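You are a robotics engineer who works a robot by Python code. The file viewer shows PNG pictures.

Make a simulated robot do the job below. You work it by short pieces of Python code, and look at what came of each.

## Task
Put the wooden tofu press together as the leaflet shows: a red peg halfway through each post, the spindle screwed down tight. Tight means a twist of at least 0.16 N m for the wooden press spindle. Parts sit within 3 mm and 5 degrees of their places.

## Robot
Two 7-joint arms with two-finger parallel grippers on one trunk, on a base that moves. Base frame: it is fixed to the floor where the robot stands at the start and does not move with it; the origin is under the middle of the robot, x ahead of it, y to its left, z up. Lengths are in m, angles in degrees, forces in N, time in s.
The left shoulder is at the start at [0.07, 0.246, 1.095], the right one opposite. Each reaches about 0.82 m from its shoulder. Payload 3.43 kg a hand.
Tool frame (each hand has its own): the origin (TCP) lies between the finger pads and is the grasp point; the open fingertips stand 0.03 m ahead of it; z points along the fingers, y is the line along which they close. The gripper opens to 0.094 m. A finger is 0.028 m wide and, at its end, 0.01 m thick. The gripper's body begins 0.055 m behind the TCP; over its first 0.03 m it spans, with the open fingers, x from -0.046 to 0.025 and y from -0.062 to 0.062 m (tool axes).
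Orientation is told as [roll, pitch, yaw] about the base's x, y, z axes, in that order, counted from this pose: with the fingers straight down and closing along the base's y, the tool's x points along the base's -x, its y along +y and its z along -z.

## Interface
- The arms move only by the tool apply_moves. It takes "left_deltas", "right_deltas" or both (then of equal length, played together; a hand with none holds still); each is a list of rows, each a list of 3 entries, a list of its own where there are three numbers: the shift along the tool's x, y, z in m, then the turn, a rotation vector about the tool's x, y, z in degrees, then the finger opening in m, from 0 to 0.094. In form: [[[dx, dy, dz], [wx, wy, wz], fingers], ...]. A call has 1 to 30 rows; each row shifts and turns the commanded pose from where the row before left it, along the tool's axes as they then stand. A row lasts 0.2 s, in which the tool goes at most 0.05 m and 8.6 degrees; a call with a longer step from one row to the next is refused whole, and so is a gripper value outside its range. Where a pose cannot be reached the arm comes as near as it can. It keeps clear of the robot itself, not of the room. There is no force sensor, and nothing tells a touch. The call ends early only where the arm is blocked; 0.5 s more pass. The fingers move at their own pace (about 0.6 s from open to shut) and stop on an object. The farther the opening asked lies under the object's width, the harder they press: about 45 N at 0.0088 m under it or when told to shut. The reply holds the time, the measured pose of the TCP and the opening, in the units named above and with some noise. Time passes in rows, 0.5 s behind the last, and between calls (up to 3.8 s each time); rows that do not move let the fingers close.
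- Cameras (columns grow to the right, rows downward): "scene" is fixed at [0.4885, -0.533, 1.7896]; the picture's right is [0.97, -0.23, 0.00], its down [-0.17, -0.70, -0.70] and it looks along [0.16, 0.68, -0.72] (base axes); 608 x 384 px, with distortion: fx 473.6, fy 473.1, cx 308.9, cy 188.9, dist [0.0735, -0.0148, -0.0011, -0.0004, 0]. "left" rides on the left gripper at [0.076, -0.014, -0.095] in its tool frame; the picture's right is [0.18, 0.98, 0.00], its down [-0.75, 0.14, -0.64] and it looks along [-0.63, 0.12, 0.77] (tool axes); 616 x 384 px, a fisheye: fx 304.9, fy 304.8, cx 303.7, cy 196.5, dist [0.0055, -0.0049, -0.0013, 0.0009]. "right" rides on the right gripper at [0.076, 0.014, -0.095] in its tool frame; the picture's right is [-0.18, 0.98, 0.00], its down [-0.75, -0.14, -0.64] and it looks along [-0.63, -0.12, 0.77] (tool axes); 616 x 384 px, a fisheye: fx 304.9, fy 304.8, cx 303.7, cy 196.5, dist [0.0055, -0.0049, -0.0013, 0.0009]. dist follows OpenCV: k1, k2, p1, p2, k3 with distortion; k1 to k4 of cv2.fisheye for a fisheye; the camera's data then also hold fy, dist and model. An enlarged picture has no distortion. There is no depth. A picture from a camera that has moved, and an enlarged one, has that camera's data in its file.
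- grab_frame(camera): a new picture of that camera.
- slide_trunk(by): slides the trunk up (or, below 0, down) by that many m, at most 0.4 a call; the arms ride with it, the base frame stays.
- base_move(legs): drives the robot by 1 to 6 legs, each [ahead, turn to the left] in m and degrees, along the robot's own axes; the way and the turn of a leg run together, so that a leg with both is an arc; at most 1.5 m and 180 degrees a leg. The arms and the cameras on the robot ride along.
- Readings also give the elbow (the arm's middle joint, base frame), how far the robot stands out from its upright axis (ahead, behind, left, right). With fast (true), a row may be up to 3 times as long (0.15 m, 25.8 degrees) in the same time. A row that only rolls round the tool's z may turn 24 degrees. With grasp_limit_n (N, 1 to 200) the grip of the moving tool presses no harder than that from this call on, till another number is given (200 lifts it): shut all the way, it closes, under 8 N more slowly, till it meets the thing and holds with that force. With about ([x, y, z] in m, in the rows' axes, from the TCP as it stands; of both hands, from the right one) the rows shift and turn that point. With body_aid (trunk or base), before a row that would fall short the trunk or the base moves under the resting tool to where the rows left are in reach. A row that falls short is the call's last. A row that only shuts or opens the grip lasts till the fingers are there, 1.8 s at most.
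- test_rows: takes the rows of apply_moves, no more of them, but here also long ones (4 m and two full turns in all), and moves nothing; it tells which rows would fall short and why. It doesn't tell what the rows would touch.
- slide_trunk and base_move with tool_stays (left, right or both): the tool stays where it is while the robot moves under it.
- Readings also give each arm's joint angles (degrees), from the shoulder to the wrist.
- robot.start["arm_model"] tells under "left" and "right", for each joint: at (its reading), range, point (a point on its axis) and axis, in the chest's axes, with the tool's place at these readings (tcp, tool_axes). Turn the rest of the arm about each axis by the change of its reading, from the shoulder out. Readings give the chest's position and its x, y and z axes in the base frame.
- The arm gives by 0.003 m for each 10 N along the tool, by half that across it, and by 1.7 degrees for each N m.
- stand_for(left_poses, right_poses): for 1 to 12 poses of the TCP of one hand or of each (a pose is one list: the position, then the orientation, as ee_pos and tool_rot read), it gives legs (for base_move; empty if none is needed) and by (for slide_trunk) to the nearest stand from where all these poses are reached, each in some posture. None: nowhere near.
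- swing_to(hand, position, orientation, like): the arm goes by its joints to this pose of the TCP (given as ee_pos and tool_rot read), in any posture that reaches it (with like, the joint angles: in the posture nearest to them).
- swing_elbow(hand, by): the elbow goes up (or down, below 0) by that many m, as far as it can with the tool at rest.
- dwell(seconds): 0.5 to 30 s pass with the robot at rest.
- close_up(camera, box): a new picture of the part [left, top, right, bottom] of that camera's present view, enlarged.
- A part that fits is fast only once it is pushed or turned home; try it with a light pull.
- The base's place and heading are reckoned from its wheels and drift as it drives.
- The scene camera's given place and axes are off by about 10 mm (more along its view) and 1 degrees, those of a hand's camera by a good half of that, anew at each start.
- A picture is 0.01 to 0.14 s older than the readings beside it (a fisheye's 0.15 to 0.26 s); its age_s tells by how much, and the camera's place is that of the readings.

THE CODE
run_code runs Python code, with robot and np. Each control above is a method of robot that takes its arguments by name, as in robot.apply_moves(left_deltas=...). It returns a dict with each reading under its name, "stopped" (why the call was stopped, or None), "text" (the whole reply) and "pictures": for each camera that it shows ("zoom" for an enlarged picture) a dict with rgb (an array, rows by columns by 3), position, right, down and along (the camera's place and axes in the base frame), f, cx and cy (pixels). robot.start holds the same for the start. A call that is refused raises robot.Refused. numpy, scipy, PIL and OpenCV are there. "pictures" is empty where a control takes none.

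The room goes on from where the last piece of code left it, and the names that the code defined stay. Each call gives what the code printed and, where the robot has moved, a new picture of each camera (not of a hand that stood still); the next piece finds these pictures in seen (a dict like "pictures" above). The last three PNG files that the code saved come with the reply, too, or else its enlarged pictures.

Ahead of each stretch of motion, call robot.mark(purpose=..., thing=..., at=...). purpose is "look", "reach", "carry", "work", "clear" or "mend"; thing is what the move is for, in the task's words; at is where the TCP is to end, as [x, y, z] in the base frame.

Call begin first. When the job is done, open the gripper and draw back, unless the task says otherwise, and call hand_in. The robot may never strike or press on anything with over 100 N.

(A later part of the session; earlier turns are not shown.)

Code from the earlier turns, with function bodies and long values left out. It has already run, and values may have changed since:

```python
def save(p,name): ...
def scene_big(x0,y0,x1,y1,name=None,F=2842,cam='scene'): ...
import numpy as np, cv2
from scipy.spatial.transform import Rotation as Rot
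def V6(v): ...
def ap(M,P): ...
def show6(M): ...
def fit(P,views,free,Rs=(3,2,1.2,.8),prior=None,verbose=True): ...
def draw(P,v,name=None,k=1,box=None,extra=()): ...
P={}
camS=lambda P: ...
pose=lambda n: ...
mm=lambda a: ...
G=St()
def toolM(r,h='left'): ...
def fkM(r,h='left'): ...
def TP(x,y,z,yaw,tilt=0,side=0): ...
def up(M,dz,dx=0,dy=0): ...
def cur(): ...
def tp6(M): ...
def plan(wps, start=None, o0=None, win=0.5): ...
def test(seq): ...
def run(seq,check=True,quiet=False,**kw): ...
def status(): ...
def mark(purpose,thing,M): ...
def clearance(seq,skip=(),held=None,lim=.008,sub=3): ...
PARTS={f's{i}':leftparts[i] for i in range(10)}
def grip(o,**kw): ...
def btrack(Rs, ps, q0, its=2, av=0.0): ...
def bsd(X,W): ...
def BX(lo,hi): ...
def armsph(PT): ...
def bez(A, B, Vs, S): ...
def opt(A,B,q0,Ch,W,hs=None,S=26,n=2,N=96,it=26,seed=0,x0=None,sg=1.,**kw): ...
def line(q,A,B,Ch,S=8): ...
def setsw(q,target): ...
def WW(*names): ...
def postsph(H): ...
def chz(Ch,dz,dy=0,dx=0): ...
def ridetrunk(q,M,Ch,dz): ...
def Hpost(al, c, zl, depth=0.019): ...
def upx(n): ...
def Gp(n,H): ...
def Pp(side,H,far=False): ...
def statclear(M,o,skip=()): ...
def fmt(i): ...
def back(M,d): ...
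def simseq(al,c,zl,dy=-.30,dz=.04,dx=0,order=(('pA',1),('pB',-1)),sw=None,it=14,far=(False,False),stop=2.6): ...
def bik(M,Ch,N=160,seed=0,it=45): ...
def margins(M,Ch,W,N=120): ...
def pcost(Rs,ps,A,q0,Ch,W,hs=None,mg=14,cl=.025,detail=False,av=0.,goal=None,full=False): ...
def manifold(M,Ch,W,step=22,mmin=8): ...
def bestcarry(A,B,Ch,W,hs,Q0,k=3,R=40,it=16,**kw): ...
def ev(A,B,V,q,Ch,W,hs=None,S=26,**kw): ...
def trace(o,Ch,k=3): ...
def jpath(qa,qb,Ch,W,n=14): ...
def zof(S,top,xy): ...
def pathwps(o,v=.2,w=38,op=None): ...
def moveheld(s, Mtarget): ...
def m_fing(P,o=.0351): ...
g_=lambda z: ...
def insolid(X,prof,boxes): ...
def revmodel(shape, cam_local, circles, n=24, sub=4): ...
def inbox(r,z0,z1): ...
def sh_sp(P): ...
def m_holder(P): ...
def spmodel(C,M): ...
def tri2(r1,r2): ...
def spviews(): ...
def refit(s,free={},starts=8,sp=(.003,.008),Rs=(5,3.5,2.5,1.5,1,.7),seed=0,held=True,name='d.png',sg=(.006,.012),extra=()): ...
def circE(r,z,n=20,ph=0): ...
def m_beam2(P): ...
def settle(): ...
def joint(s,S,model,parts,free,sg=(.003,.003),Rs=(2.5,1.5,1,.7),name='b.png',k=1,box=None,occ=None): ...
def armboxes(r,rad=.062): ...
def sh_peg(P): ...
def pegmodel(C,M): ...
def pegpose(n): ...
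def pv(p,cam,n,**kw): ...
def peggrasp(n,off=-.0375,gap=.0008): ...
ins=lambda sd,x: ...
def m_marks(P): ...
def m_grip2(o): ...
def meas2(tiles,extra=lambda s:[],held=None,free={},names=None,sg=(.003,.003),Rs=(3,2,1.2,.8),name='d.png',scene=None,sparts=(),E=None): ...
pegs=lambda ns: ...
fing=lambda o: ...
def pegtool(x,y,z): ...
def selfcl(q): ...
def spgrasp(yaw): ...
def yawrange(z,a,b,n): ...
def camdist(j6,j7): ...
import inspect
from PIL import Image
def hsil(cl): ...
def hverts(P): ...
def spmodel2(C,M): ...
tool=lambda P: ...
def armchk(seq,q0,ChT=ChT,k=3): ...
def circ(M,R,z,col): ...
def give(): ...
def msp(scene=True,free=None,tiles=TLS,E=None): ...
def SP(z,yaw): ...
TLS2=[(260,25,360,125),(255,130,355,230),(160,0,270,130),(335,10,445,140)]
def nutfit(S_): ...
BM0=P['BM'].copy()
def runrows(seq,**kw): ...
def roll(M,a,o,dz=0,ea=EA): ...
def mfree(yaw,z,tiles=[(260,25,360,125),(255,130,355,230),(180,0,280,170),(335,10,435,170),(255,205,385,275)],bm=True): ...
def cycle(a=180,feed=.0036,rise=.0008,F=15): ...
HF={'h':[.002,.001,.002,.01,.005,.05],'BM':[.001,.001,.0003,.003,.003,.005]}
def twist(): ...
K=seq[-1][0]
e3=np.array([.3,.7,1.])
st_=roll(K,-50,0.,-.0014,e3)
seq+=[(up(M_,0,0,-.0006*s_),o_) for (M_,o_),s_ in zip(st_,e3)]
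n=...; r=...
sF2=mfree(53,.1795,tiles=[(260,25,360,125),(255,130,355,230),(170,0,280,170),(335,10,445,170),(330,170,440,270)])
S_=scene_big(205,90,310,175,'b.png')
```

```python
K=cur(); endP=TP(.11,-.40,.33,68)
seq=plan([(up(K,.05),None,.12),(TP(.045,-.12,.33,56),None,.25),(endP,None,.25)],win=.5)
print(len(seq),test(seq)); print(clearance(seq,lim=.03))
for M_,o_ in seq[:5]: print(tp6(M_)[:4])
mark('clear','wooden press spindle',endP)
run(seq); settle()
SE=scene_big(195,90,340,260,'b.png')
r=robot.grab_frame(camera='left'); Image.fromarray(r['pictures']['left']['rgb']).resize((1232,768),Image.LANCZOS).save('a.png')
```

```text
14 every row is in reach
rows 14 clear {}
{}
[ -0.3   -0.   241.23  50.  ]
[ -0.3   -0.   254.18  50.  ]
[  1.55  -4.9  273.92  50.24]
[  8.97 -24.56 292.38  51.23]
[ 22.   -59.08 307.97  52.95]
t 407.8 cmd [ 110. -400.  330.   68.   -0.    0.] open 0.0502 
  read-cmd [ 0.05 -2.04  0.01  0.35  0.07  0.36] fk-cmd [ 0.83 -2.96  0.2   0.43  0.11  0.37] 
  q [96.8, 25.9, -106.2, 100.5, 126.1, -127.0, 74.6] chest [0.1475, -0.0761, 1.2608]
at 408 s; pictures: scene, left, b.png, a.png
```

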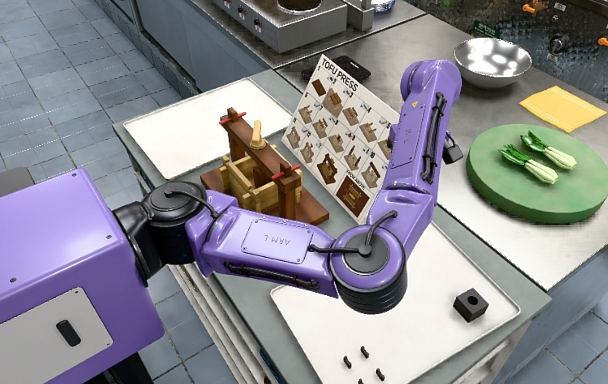

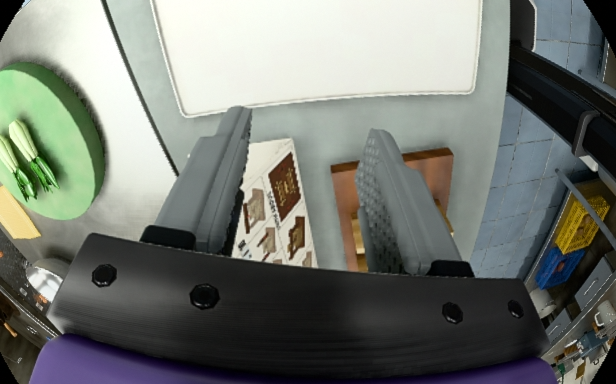

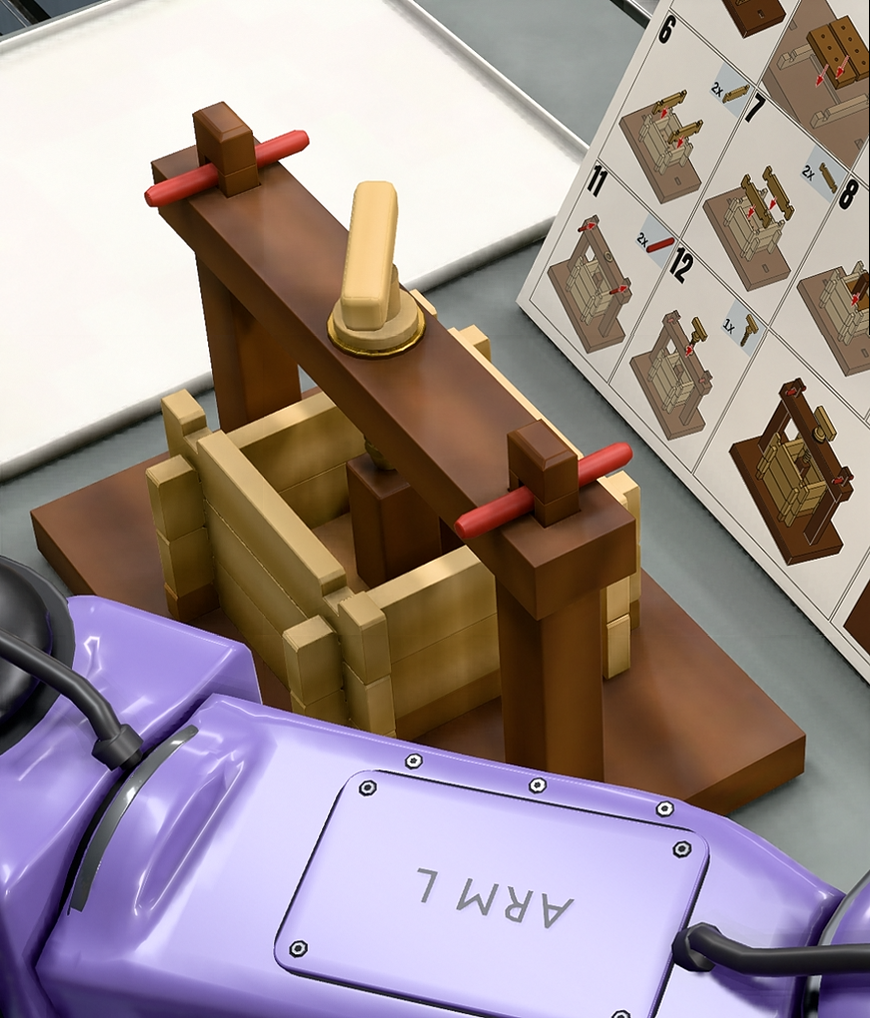

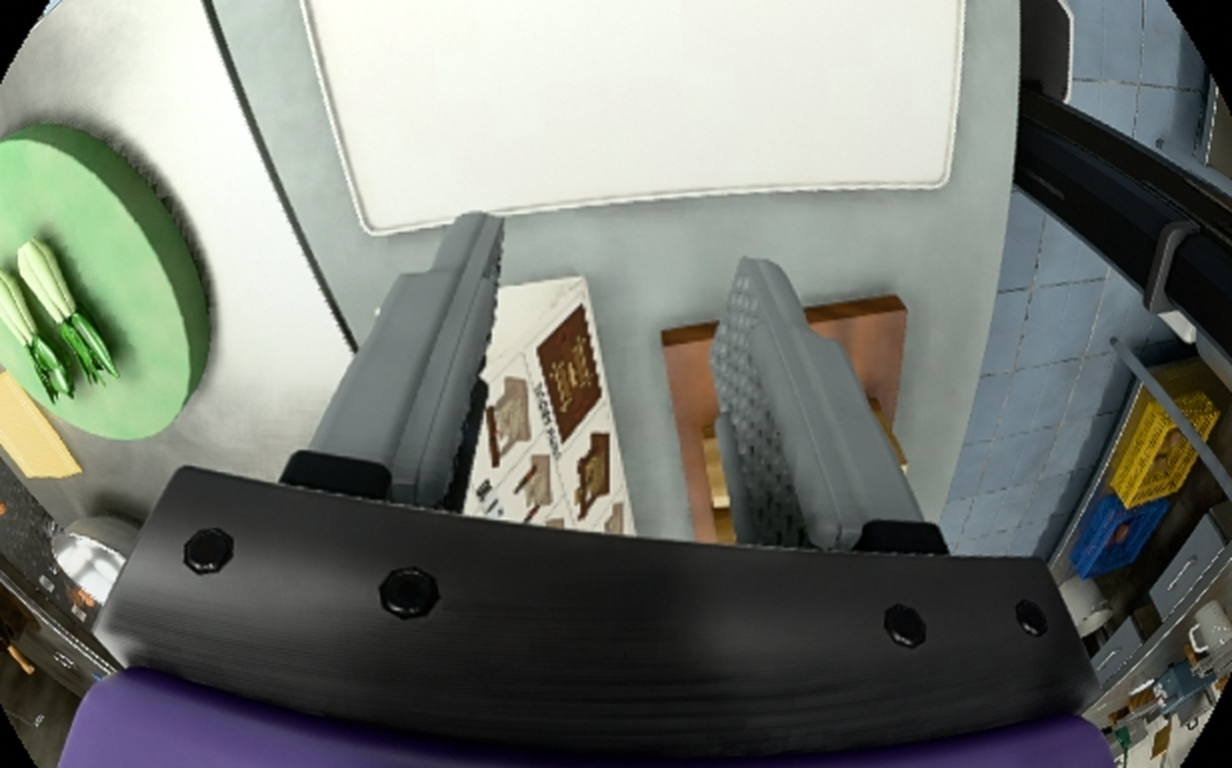

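```python
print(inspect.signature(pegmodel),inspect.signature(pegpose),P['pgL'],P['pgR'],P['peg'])
bak={k_:P[k_].copy() for k_ in ['pgL','pgR','BM','pL','pR','sp','B','cs','LL']}
Cc=camS(P); P['BM']=sF2['BM'].copy()
def mk():
    out=[PARTS[n] for n in PARTS if n!='ho']+[(spmodel2(Cc,V6(P['sp'])),pose('sp'))]
    for n in ('pgL','pgR'):
        f=pegpose(n); out.append((pegmodel(Cc,f(P)),f))
    return out
ARMo=[(np.eye(4),np.zeros((0,2,3)))]
SEc=dict(SE); im=SE['rgb']
v=dict(p=SE,cam=camS,parts=mk(),occ=lambda P:armboxes(G.r),step=4)
pf=lambda n:([.003,0.0005,0.0003]+[0.005,0.005,.02])[:len(P[n])]
sd,O=fit(P,[v],{'pgL':pf('pgL'),'pgR':pf('pgR'),'BM':[.001,.001,.0003,.002,.002,.005],'sp':[.001,.001,.001,.003,.003,.02]},Rs=(3,2,1.2,.8))
for n in ('pgL','pgR'): print(n,show6(pegpose(n)(P)),(sd[n]*1000).round(2))
for n in ('BM','sp'): print(n,show6(V6(P[n])))
draw(P,v,'b.png',1.5,(20,80,820,800));
```

```text
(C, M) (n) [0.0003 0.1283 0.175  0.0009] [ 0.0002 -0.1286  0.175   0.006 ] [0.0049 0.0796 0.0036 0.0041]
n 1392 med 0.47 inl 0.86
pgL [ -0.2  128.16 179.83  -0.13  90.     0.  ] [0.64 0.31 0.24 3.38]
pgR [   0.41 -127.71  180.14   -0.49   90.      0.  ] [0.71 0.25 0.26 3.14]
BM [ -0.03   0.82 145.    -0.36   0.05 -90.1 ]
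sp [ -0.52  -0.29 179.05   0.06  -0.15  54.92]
at 408 s; pictures: b.png
```

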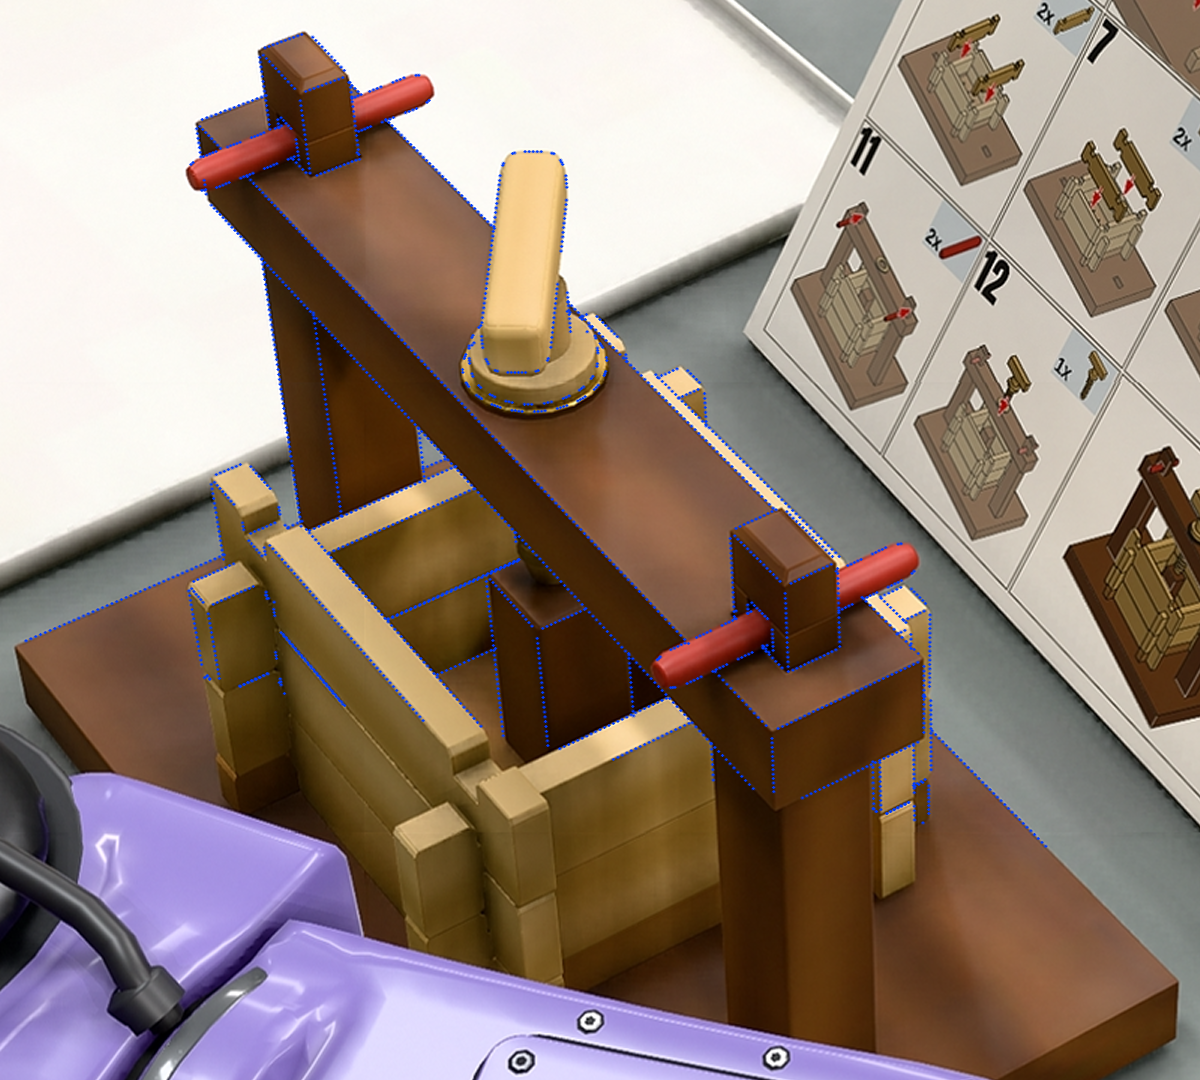

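```python
a0=robot.start['pictures']['scene']['rgb']; a1=robot.grab_frame(camera='scene')['pictures']['scene']['rgb']
save(cv2.resize(np.vstack([a0,a1]),None,fx=1.6,fy=1.6,interpolation=cv2.INTER_CUBIC),'a.png')
SH_=scene_big(440,270,505,335); h0=P['ho'].copy()
fit(P,[dict(p=SH_,cam=camS,parts=[PARTS['ho']],step=4)],{'ho':[.003,.003,0,0,0,.05]},Rs=(3,2,1.2)); print(show6(V6(h0)),show6(V6(P['ho'])))
print(G.r['left_opening'],G.r['right_opening'])
```

```text
n 229 med 0.4 inl 0.99
[ 204.61 -568.16  -24.52    0.      0.     -5.08] [ 204.44 -568.09  -24.52    0.      0.     -5.09]
0.0502 0.0938
at 408 s; pictures: a.png
```

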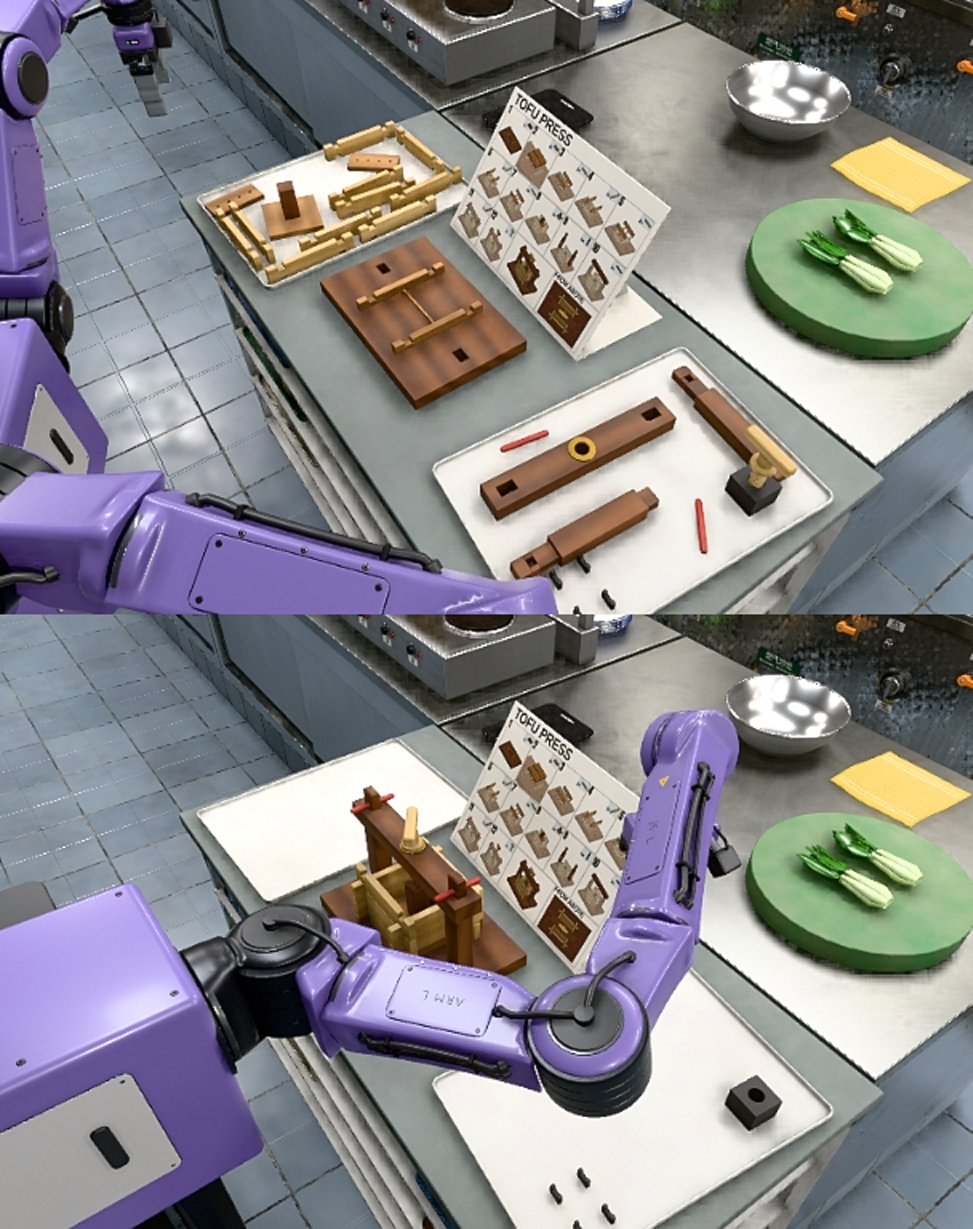

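Request:
hand_in()

```text
Handed in.
```

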